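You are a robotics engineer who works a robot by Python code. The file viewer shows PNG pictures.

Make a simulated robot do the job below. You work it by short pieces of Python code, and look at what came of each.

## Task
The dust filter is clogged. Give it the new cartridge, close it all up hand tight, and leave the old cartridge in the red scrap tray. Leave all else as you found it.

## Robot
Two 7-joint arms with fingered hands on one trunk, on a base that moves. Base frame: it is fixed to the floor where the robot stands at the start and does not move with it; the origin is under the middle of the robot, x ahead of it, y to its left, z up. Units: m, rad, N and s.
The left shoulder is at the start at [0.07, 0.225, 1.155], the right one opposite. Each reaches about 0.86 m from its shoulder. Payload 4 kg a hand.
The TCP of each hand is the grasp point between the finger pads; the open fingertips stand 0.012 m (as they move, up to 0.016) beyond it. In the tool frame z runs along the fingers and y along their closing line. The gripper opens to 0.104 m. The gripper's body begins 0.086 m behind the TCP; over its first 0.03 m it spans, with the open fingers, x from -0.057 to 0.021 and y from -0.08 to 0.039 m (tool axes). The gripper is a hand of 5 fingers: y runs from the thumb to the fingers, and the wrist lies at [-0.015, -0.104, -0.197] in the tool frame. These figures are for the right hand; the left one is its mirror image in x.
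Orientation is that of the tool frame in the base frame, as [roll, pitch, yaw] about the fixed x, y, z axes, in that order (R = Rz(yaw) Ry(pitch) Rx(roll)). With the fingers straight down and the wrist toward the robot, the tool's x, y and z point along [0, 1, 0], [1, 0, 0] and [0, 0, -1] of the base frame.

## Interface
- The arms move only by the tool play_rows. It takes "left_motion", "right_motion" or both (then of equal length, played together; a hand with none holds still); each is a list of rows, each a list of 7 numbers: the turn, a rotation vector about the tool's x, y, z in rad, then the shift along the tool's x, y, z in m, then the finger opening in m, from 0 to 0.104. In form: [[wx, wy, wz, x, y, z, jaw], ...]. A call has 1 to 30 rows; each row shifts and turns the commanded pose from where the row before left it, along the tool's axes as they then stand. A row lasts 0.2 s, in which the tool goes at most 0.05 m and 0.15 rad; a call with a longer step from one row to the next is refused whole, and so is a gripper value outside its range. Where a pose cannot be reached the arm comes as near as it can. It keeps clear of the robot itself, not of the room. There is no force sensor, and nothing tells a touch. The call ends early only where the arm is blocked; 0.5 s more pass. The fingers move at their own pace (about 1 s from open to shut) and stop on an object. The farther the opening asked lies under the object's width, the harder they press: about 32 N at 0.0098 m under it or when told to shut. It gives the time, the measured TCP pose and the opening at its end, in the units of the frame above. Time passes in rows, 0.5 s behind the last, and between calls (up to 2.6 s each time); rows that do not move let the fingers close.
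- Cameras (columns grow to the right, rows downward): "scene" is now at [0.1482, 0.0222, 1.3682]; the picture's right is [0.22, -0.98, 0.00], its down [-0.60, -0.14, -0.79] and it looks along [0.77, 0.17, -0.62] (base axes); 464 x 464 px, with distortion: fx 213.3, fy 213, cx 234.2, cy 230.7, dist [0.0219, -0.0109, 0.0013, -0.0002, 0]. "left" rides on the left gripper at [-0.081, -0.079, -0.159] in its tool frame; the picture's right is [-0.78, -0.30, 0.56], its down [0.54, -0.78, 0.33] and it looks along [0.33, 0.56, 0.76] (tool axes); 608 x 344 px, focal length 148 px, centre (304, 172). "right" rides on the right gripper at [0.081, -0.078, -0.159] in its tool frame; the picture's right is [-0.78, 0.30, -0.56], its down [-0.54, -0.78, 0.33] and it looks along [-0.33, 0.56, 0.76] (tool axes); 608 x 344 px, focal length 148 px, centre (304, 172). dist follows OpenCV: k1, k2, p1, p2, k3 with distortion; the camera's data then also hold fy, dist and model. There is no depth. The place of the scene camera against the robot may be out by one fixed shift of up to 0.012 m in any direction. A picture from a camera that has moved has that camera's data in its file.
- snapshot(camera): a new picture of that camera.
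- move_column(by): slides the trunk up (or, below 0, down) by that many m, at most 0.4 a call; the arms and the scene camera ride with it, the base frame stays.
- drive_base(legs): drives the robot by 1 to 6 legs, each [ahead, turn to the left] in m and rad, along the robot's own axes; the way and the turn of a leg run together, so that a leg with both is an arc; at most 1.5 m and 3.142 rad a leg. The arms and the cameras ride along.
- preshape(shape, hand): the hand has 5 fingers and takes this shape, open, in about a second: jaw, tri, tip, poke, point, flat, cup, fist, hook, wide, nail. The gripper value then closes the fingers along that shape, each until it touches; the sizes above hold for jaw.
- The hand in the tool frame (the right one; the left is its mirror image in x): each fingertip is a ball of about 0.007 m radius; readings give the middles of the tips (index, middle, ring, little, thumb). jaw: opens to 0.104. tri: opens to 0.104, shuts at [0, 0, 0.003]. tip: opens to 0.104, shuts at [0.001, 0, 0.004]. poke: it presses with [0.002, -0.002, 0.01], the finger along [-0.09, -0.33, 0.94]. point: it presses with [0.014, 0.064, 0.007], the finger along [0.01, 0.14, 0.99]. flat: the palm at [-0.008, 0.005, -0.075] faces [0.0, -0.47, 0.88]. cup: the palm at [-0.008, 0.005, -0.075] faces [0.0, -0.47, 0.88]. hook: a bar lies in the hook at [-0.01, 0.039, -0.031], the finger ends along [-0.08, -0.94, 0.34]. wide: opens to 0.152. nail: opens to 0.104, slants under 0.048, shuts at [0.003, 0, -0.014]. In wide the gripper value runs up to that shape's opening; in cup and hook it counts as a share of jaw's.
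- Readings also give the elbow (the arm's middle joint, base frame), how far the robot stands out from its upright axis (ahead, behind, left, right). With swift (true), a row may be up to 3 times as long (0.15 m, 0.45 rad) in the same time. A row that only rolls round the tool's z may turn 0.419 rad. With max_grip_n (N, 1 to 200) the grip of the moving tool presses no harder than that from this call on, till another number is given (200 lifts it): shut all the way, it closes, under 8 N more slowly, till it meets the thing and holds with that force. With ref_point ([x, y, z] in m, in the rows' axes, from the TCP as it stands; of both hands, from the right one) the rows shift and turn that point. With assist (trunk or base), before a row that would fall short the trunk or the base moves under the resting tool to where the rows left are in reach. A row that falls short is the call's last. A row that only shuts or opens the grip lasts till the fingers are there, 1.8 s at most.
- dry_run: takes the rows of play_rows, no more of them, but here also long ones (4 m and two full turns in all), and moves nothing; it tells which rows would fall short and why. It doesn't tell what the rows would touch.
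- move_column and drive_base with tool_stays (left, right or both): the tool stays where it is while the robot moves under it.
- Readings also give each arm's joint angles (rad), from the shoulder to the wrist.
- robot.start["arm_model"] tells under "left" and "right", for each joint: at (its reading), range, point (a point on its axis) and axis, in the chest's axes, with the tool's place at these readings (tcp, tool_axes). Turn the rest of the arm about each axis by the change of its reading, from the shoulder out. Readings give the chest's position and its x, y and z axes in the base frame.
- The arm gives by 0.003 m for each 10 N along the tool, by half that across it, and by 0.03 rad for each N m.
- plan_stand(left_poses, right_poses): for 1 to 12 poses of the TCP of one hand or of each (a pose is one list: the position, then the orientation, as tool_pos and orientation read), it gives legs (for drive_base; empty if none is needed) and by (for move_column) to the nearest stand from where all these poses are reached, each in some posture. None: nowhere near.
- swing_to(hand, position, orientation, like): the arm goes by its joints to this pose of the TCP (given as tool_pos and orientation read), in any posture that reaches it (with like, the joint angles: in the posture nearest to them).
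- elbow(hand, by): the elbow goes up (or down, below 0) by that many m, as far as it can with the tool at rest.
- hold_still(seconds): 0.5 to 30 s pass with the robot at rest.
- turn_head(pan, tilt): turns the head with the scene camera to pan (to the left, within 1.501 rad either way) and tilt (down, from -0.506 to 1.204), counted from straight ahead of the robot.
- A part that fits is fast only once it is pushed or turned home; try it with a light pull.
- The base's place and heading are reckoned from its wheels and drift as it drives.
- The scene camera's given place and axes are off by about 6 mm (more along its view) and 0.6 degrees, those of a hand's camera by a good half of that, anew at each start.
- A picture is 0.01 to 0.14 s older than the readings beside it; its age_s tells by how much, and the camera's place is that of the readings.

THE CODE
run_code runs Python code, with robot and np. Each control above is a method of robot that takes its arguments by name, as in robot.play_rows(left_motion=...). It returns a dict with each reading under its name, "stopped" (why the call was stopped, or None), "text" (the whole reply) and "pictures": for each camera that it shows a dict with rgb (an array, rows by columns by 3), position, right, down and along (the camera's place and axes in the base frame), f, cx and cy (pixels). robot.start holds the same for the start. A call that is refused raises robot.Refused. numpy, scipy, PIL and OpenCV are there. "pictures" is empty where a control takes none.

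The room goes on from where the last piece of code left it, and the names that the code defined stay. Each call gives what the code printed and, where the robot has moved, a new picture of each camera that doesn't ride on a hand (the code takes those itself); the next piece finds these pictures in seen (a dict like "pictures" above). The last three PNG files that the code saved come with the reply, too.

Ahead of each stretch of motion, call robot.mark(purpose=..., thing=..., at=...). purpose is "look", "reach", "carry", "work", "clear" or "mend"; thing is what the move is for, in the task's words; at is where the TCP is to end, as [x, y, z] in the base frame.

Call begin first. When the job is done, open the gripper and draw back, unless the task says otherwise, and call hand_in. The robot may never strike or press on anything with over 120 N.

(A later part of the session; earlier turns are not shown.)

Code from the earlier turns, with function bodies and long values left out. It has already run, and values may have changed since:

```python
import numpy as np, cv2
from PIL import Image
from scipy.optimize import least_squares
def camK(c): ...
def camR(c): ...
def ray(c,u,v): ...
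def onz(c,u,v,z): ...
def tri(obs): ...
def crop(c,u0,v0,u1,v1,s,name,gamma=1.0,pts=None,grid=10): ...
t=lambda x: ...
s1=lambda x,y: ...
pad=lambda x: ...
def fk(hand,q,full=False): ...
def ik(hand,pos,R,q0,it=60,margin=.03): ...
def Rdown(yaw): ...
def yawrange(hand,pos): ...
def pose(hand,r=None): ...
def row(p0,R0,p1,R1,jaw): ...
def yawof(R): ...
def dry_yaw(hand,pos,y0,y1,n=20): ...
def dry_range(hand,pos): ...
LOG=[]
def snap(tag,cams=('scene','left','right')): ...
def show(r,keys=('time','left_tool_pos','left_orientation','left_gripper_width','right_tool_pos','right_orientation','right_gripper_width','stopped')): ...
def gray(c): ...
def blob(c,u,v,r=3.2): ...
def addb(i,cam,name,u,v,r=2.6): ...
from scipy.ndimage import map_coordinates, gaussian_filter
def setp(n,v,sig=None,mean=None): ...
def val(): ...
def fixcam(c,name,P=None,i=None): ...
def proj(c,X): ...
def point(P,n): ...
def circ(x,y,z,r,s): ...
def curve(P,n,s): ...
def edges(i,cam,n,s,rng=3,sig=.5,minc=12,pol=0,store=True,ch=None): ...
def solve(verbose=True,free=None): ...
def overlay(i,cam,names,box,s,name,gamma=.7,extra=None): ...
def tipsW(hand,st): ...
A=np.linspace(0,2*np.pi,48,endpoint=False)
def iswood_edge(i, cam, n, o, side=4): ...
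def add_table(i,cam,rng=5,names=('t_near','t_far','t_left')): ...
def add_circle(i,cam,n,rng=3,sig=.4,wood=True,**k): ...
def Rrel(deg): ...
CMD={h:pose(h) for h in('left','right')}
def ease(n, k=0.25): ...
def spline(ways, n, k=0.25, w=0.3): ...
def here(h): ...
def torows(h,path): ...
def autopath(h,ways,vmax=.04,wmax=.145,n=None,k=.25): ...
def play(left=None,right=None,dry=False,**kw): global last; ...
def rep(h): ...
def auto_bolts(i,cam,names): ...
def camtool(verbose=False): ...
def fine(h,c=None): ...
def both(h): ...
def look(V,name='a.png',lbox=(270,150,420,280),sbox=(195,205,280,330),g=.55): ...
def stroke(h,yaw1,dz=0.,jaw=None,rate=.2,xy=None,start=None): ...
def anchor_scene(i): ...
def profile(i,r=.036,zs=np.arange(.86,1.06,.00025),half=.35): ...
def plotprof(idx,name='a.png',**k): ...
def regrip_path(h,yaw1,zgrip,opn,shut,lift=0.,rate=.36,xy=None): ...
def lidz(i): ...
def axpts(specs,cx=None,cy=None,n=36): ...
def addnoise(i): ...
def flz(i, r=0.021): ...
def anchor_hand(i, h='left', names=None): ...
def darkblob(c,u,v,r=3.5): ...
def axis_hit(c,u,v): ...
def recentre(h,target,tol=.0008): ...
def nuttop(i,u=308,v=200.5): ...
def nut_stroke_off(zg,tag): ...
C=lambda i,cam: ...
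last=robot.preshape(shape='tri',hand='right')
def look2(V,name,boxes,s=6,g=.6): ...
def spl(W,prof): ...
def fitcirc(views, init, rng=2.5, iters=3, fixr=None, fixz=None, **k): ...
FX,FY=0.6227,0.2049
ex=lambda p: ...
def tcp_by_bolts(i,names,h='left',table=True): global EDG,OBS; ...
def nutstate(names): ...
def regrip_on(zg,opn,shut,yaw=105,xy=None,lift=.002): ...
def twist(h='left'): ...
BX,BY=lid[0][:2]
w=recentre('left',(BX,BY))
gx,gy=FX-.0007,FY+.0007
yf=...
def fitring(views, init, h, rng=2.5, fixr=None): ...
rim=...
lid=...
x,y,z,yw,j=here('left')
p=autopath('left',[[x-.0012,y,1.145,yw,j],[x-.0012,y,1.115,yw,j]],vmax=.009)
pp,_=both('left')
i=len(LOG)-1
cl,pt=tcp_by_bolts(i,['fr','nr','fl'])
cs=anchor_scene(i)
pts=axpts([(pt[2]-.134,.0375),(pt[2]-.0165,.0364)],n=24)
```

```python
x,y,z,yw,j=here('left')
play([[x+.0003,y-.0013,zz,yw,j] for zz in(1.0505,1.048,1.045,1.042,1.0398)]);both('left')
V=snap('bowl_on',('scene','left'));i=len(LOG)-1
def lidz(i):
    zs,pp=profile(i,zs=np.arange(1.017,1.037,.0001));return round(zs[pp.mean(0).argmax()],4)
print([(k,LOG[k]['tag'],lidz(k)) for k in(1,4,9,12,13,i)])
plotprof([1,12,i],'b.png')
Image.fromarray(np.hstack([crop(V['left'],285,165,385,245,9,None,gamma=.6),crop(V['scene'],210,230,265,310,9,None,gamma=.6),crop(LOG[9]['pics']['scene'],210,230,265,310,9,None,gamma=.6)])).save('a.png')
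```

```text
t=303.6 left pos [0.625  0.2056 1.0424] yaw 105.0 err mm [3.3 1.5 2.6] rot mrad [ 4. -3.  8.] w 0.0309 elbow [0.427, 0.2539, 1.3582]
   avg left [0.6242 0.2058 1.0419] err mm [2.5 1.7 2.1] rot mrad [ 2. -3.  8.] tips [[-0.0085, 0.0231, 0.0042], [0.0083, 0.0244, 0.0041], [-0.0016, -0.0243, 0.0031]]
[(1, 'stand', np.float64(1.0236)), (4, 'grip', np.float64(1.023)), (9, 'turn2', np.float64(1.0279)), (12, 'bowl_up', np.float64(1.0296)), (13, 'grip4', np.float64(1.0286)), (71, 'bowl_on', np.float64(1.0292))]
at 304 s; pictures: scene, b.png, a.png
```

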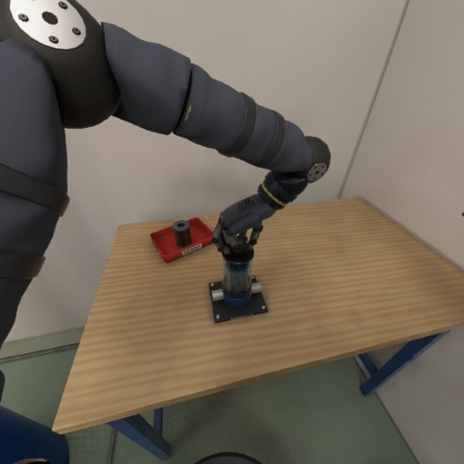

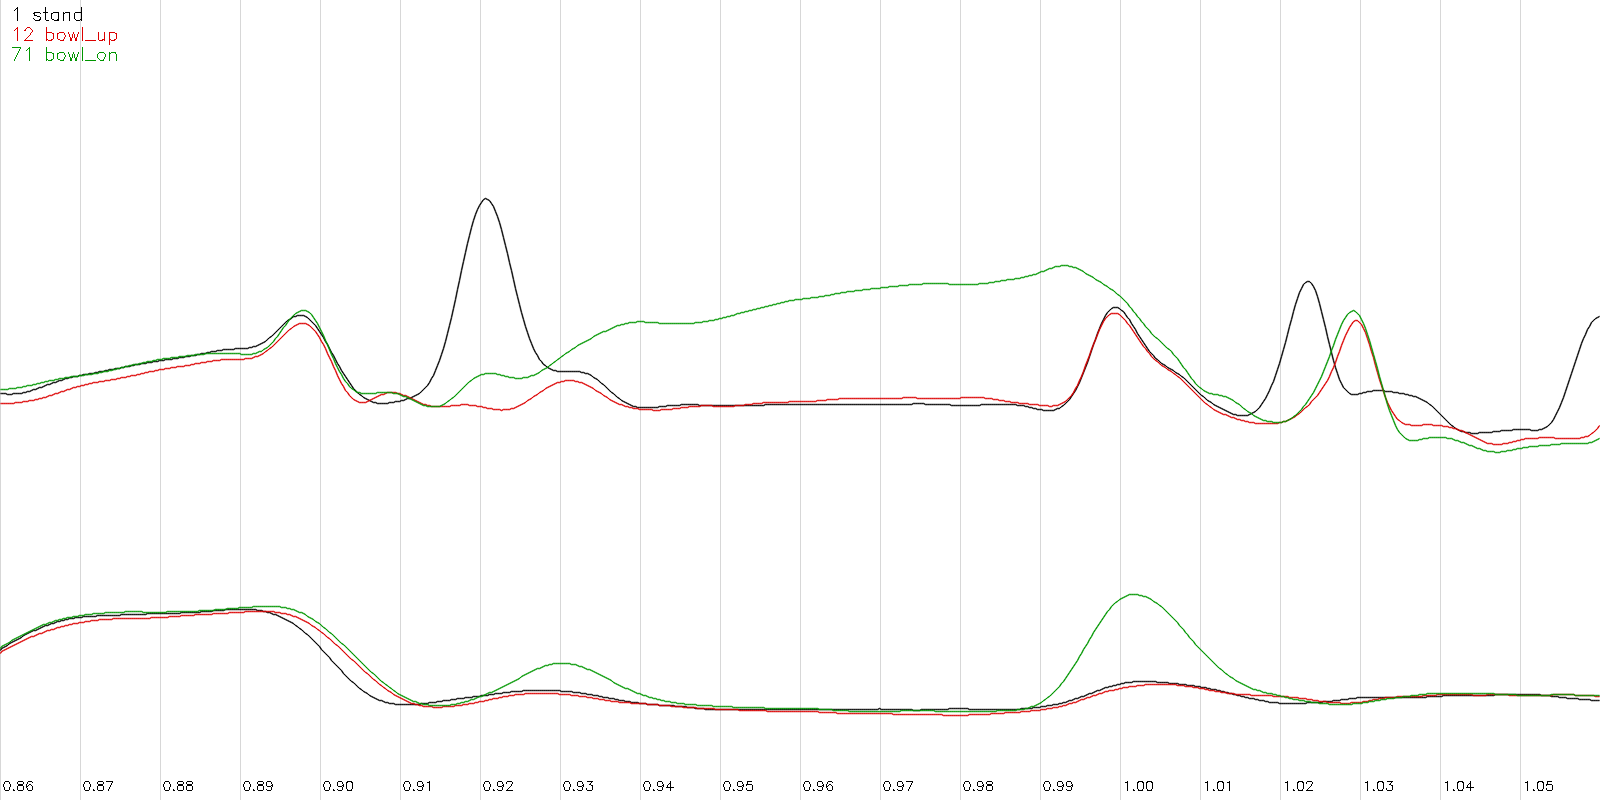

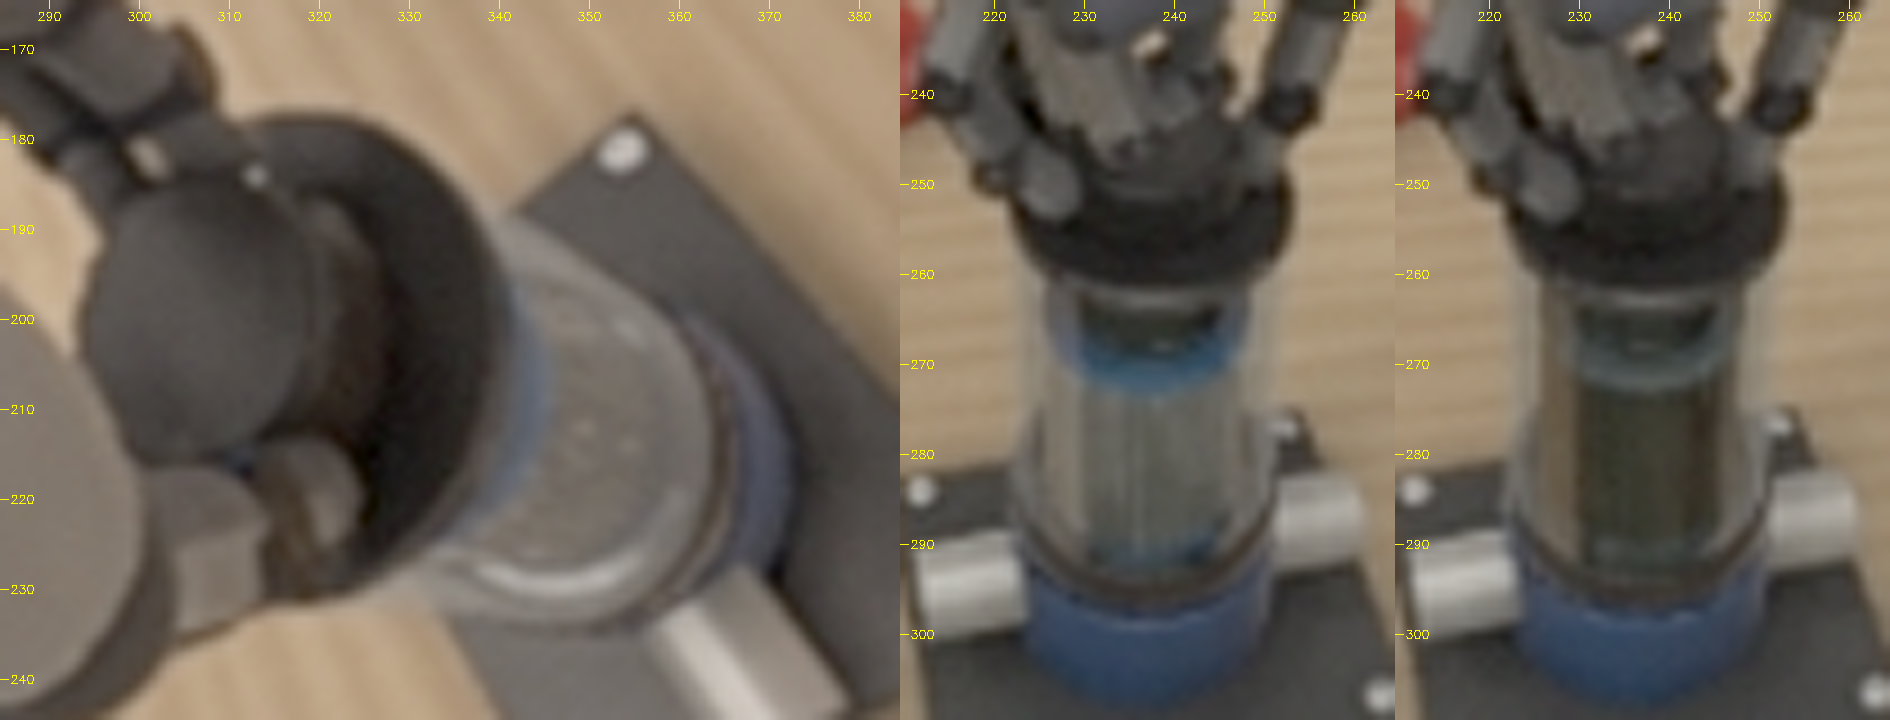

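```python
robot.mark(purpose='work',thing='filter bowl (screw on hand tight)',at=[FX,FY,1.037])
play(stroke('left',-185,dz=-.0019,rate=.22,xy=(FX-.0008,FY+.0004)));both('left')
V=snap('bon1',('scene','left'));z1=lidz(len(LOG)-1);print(z1)
if z1<1.028 and last['left_gripper_width']>.02:
    pp=regrip_on(1.0398,.062,.015,xy=(FX-.0008,FY+.0003))
    snap('bon2g',('scene','left'));print(lidz(len(LOG)-1))
    play(stroke('left',-185,dz=-.0025,rate=.22,xy=(FX-.0008,FY+.0004)));both('left')
    V=snap('bon2',('scene','left'));print(lidz(len(LOG)-1))
look(V,'a.png',lbox=(280,165,405,270),sbox=(205,225,275,330))
```

```text
t=309.9 left pos [0.6243 0.2059 1.0392] yaw -185.0 err mm [2.4 0.6 1.3] rot mrad [-5.  3.  6.] w 0.0296 elbow [0.4402, 0.3535, 1.2217]
   avg left [0.6227 0.2057 1.0396] err mm [0.8 0.4 1.7] rot mrad [-6.  2.  8.] tips [[-0.009, 0.0219, 0.0036], [0.0085, 0.0225, 0.003], [0.0, -0.0262, 0.0033]]
1.0261
t=316.5 left pos [0.6238 0.2042 1.0404] yaw 105.0 err mm [ 1.9 -1.   0.6] rot mrad [2. 2. 5.] w 0.0319 elbow [0.4352, 0.2693, 1.3438]
   avg left [0.6233 0.2039 1.04  ] err mm [ 1.4 -1.3  0.2] rot mrad [2. 0. 5.] tips [[-0.0084, 0.024, 0.0042], [0.0096, 0.0246, 0.0024], [-0.0001, -0.0246, 0.003]]
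1.0272
t=322.8 left pos [0.6246 0.2036 1.0375] yaw -185.0 err mm [ 2.7 -1.7  0.2] rot mrad [-3. -0.  5.] w 0.031 elbow [0.4432, 0.353, 1.222]
   avg left [0.624  0.2036 1.0374] err mm [ 2.1 -1.7  0.1] rot mrad [-4. -1.  6.] tips [[-0.0089, 0.023, 0.0044], [0.009, 0.0223, 0.0037], [0.0, -0.0262, 0.0031]]
1.0243
at 323 s; pictures: scene, a.png
```

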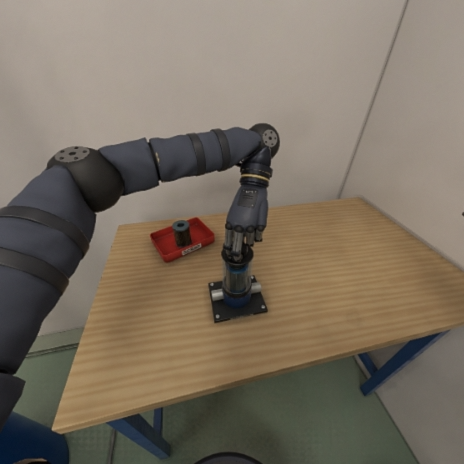

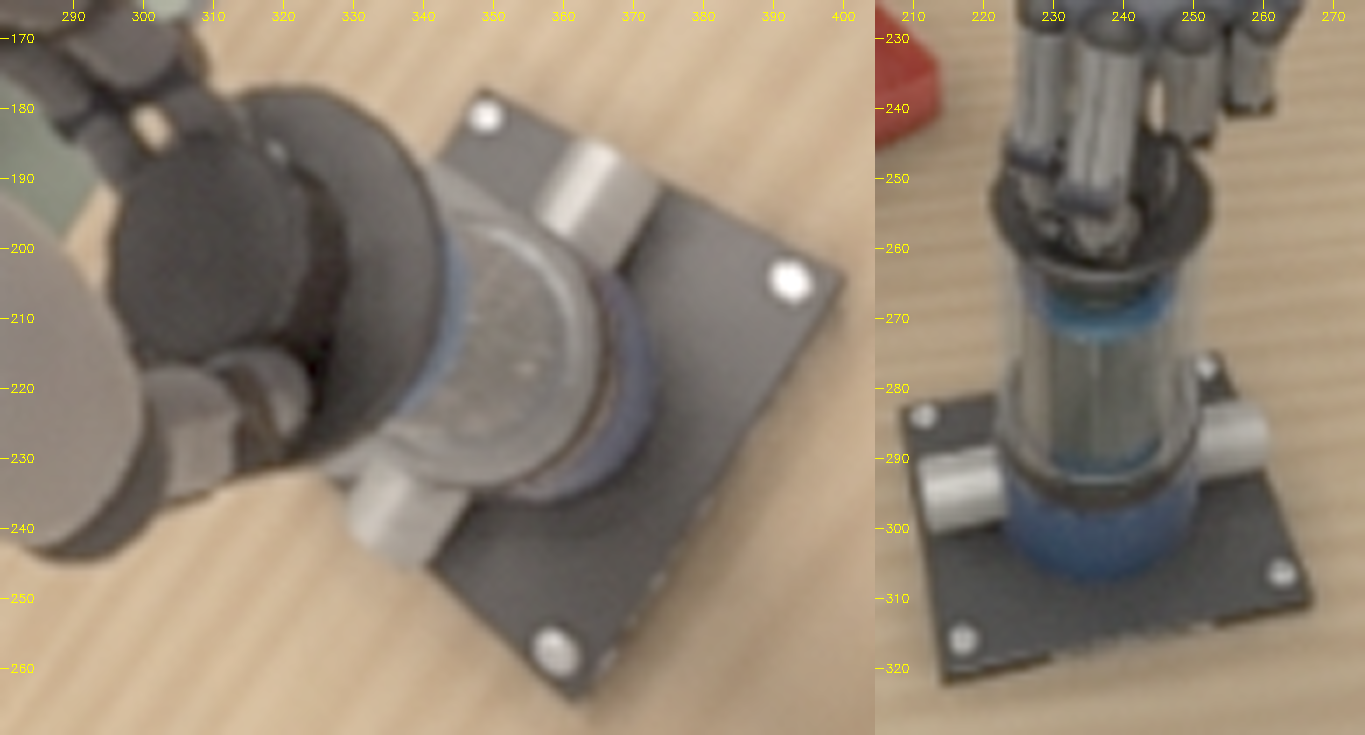

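```python
x,y,z,yw,j=here('left')
p=stroke('left',70,0,.062,rate=.36);p[0,2]=z+.001;p[1:-2,2]=z+.002;p[-2:,2]=[z+.001,1.0372];p[-2:,:2]=[FX-.001,FY+.0008]
play(np.vstack([[x,y,z,yw,.062],p,p[-1],[*p[-1][:4],.015]]),max_grip_n=200);both('left')
snap('bon3g',('scene','left'));print(lidz(len(LOG)-1))
for yw,dz in((-65,-.001),(-105,-.0003),(-145,-.0002)):
    play(stroke('left',yw,dz=dz,rate=.145));pp,_=both('left')
    V=snap('bon3',('scene','left'));print(lidz(len(LOG)-1))
    if twist()>19 or last['left_fingertips'][4][0]<-.006:break
look(V,'a.png',lbox=(280,165,405,270),sbox=(205,225,275,330))
```

```text
t=329.2 left pos [0.6238 0.2059 1.0368] yaw 70.0 err mm [ 2.1  0.2 -0.4] rot mrad [ 1. -1. 10.] w 0.0287 elbow [0.41, 0.3024, 1.3471]
   avg left [0.6231 0.205  1.0374] err mm [ 1.4 -0.7  0.2] rot mrad [-0. -1. 10.] tips [[-0.0102, 0.0227, 0.0041], [0.0078, 0.0232, 0.0036], [-0.0005, -0.0254, 0.0024]]
1.0245
t=333.3 left pos [0.6261 0.2079 1.0373] yaw -65.0 err mm [4.4 2.2 1.1] rot mrad [-3. -6. 13.] w 0.0275 elbow [0.2925, 0.4496, 1.2592]
   avg left [0.6255 0.2074 1.0372] err mm [3.8 1.7 1. ] rot mrad [-1. -7. 13.] tips [[-0.0087, 0.0234, 0.0037], [0.0074, 0.0224, 0.0039], [-0.0053, -0.0254, 0.0025]]
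1.0234
t=334.8 left pos [0.6297 0.2062 1.0368] yaw -105.0 err mm [8.  0.5 0.9] rot mrad [ -4. -16.  40.] w 0.027 elbow [0.3341, 0.4427, 1.2157]
   avg left [0.629  0.2059 1.0367] err mm [7.3 0.2 0.8] rot mrad [ -4. -17.  40.] tips [[-0.0071, 0.0245, 0.0041], [0.0111, 0.0192, 0.0032], [-0.0137, -0.024, 0.0019]]
1.0235
at 335 s; pictures: scene, a.png
```

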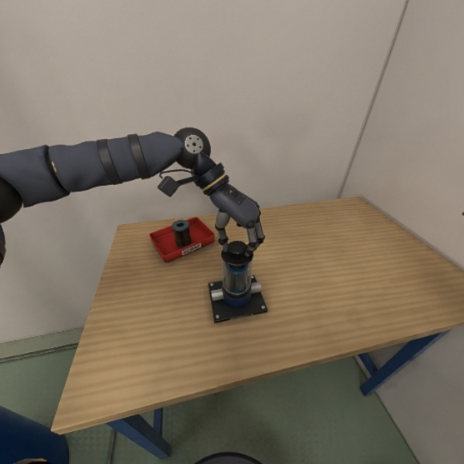

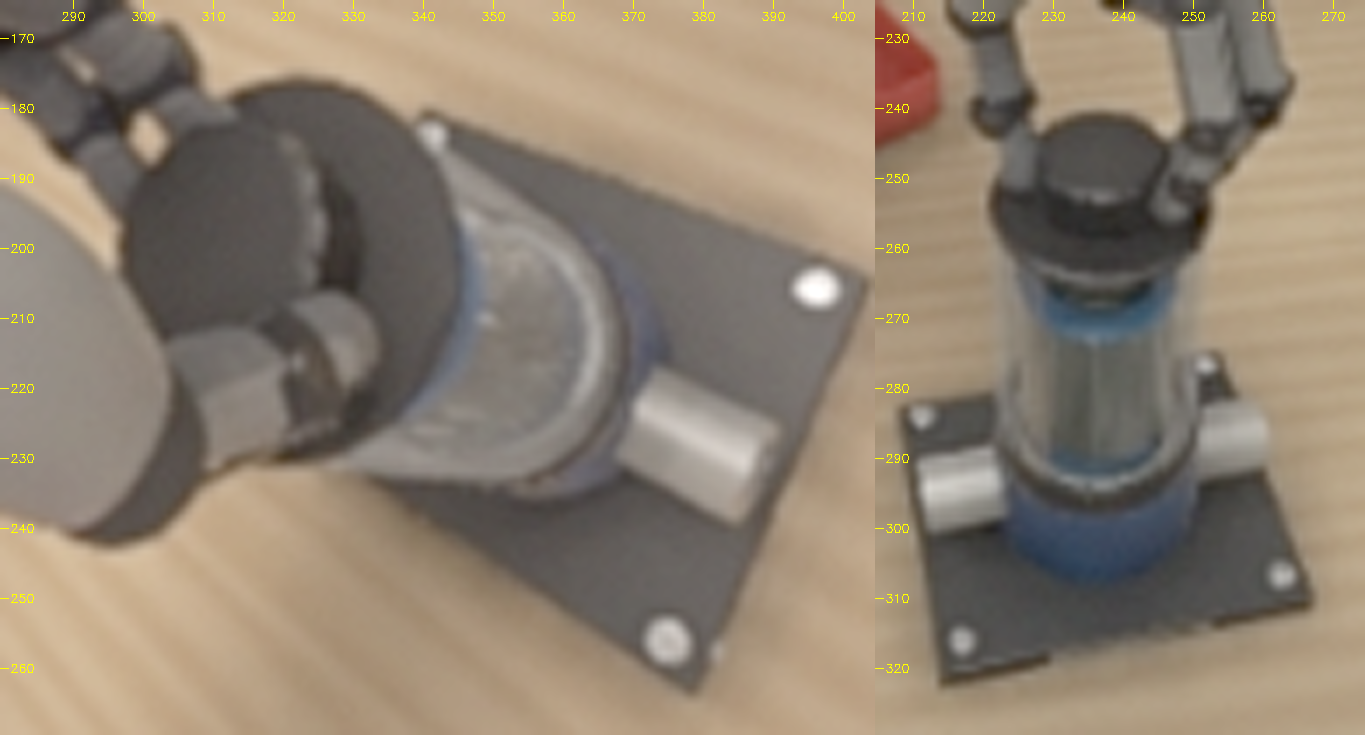

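```python
robot.mark(purpose='clear',thing='filter bowl',at=[.50,.35,1.16])
x,y,z,yw,j=here('left')
p=autopath('left',[[x,y,1.07,yw+2,.075],[.58,.255,1.13,-85,.09],[.50,.35,1.16,-60,.104]],vmax=.03)
play(np.vstack([[x,y,z,yw,.068],p]));both('left')
V=snap('final');i=len(LOG)-1
print('lid',lidz(1),lidz(i));plotprof([1,i],'b.png')
a=crop(LOG[1]['pics']['scene'],135,200,290,335,6,None,gamma=.7);b=crop(V['scene'],135,200,290,335,6,None,gamma=.7)
Image.fromarray(np.hstack([a,b])).save('a.png')
Image.fromarray(V['left']['rgb']).resize((1520,860),Image.LANCZOS).save('c.png')
```

```text
t=338.9 left pos [0.4999 0.3495 1.1615] yaw -60.0 err mm [-0.1 -0.5  1.5] rot mrad [-6. -7. 11.] w 0.103 elbow [0.1435, 0.4758, 1.2246]
   avg left [0.5001 0.3487 1.1611] err mm [ 0.1 -1.3  1.1] rot mrad [-4. -6. 11.] tips [[-0.009, 0.0559, 0.0037], [0.0077, 0.0592, 0.0042], [0.0001, -0.0589, 0.002]]
lid 1.0236 1.0236
at 339 s; pictures: scene, b.png, a.png, c.png
```

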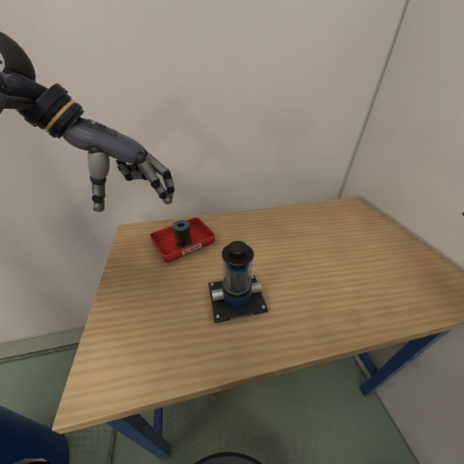

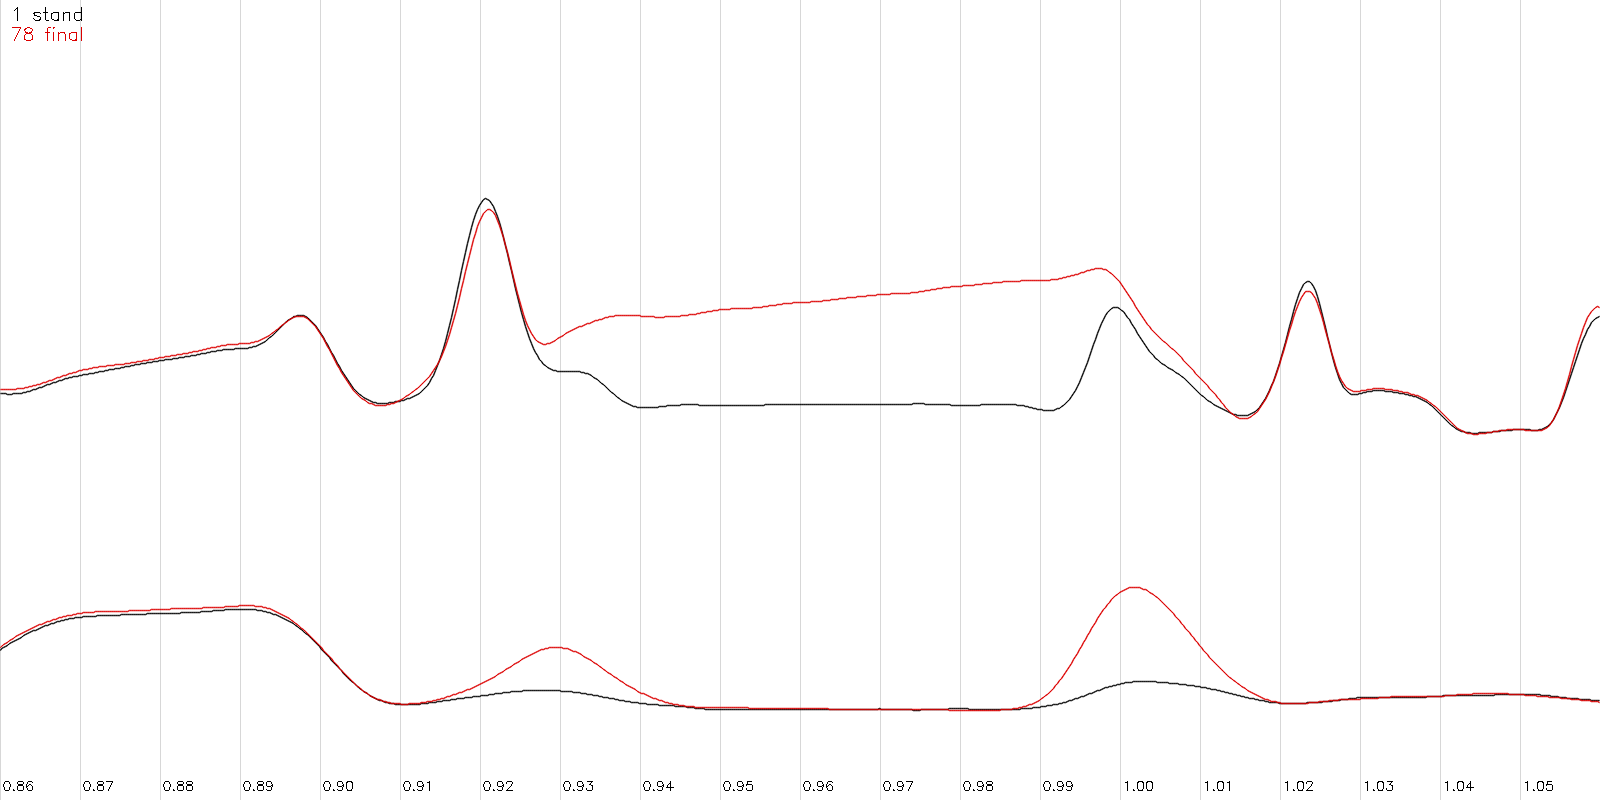

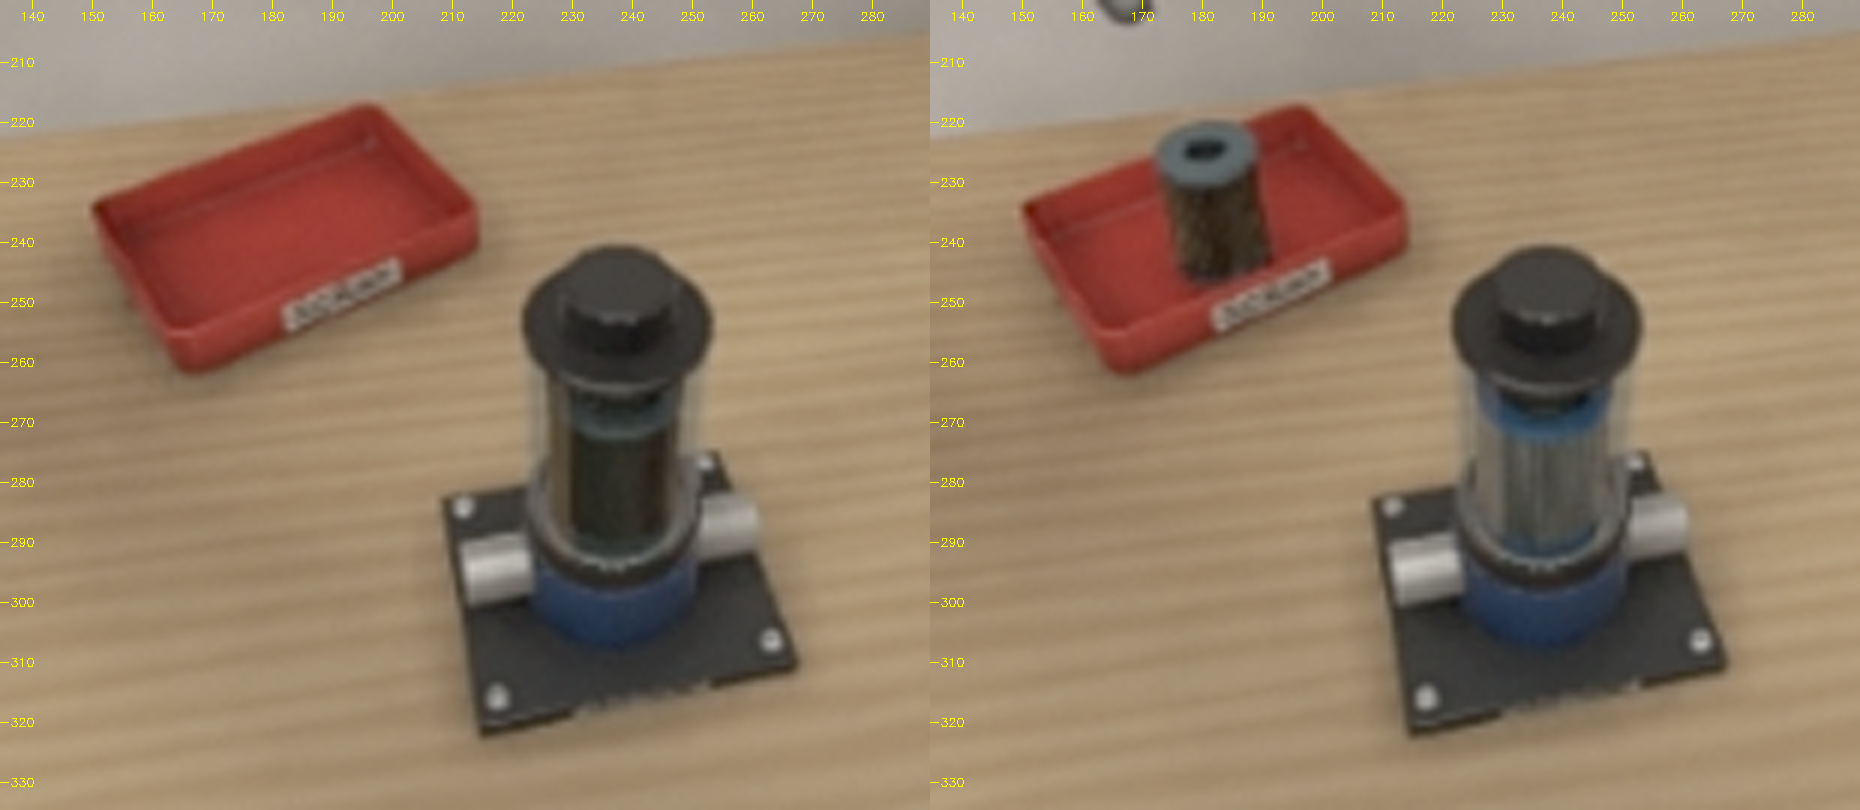

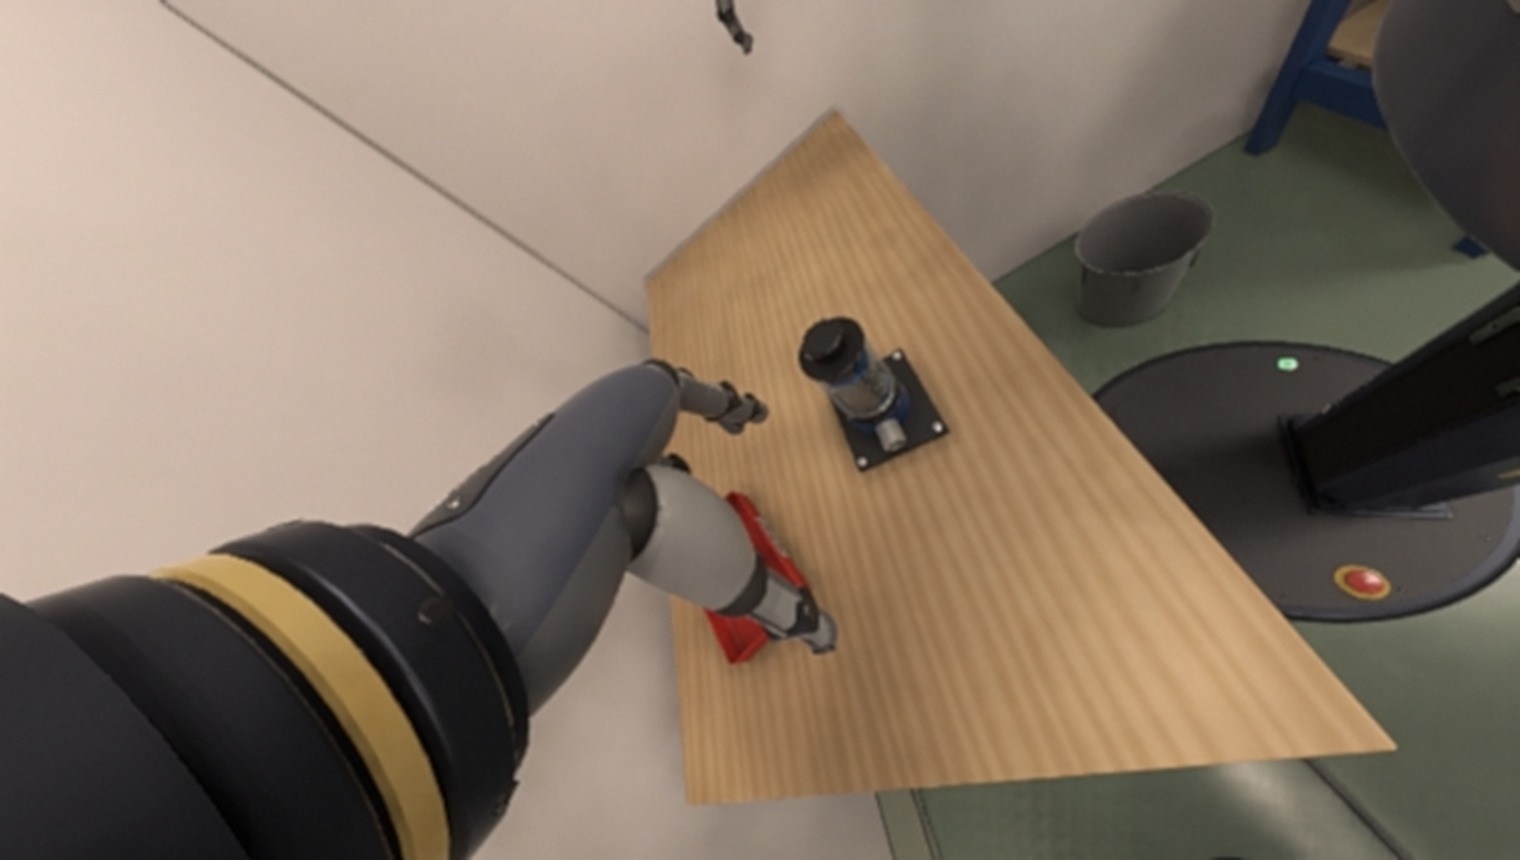

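Request:
hand_in()

```text
Handed in.
```

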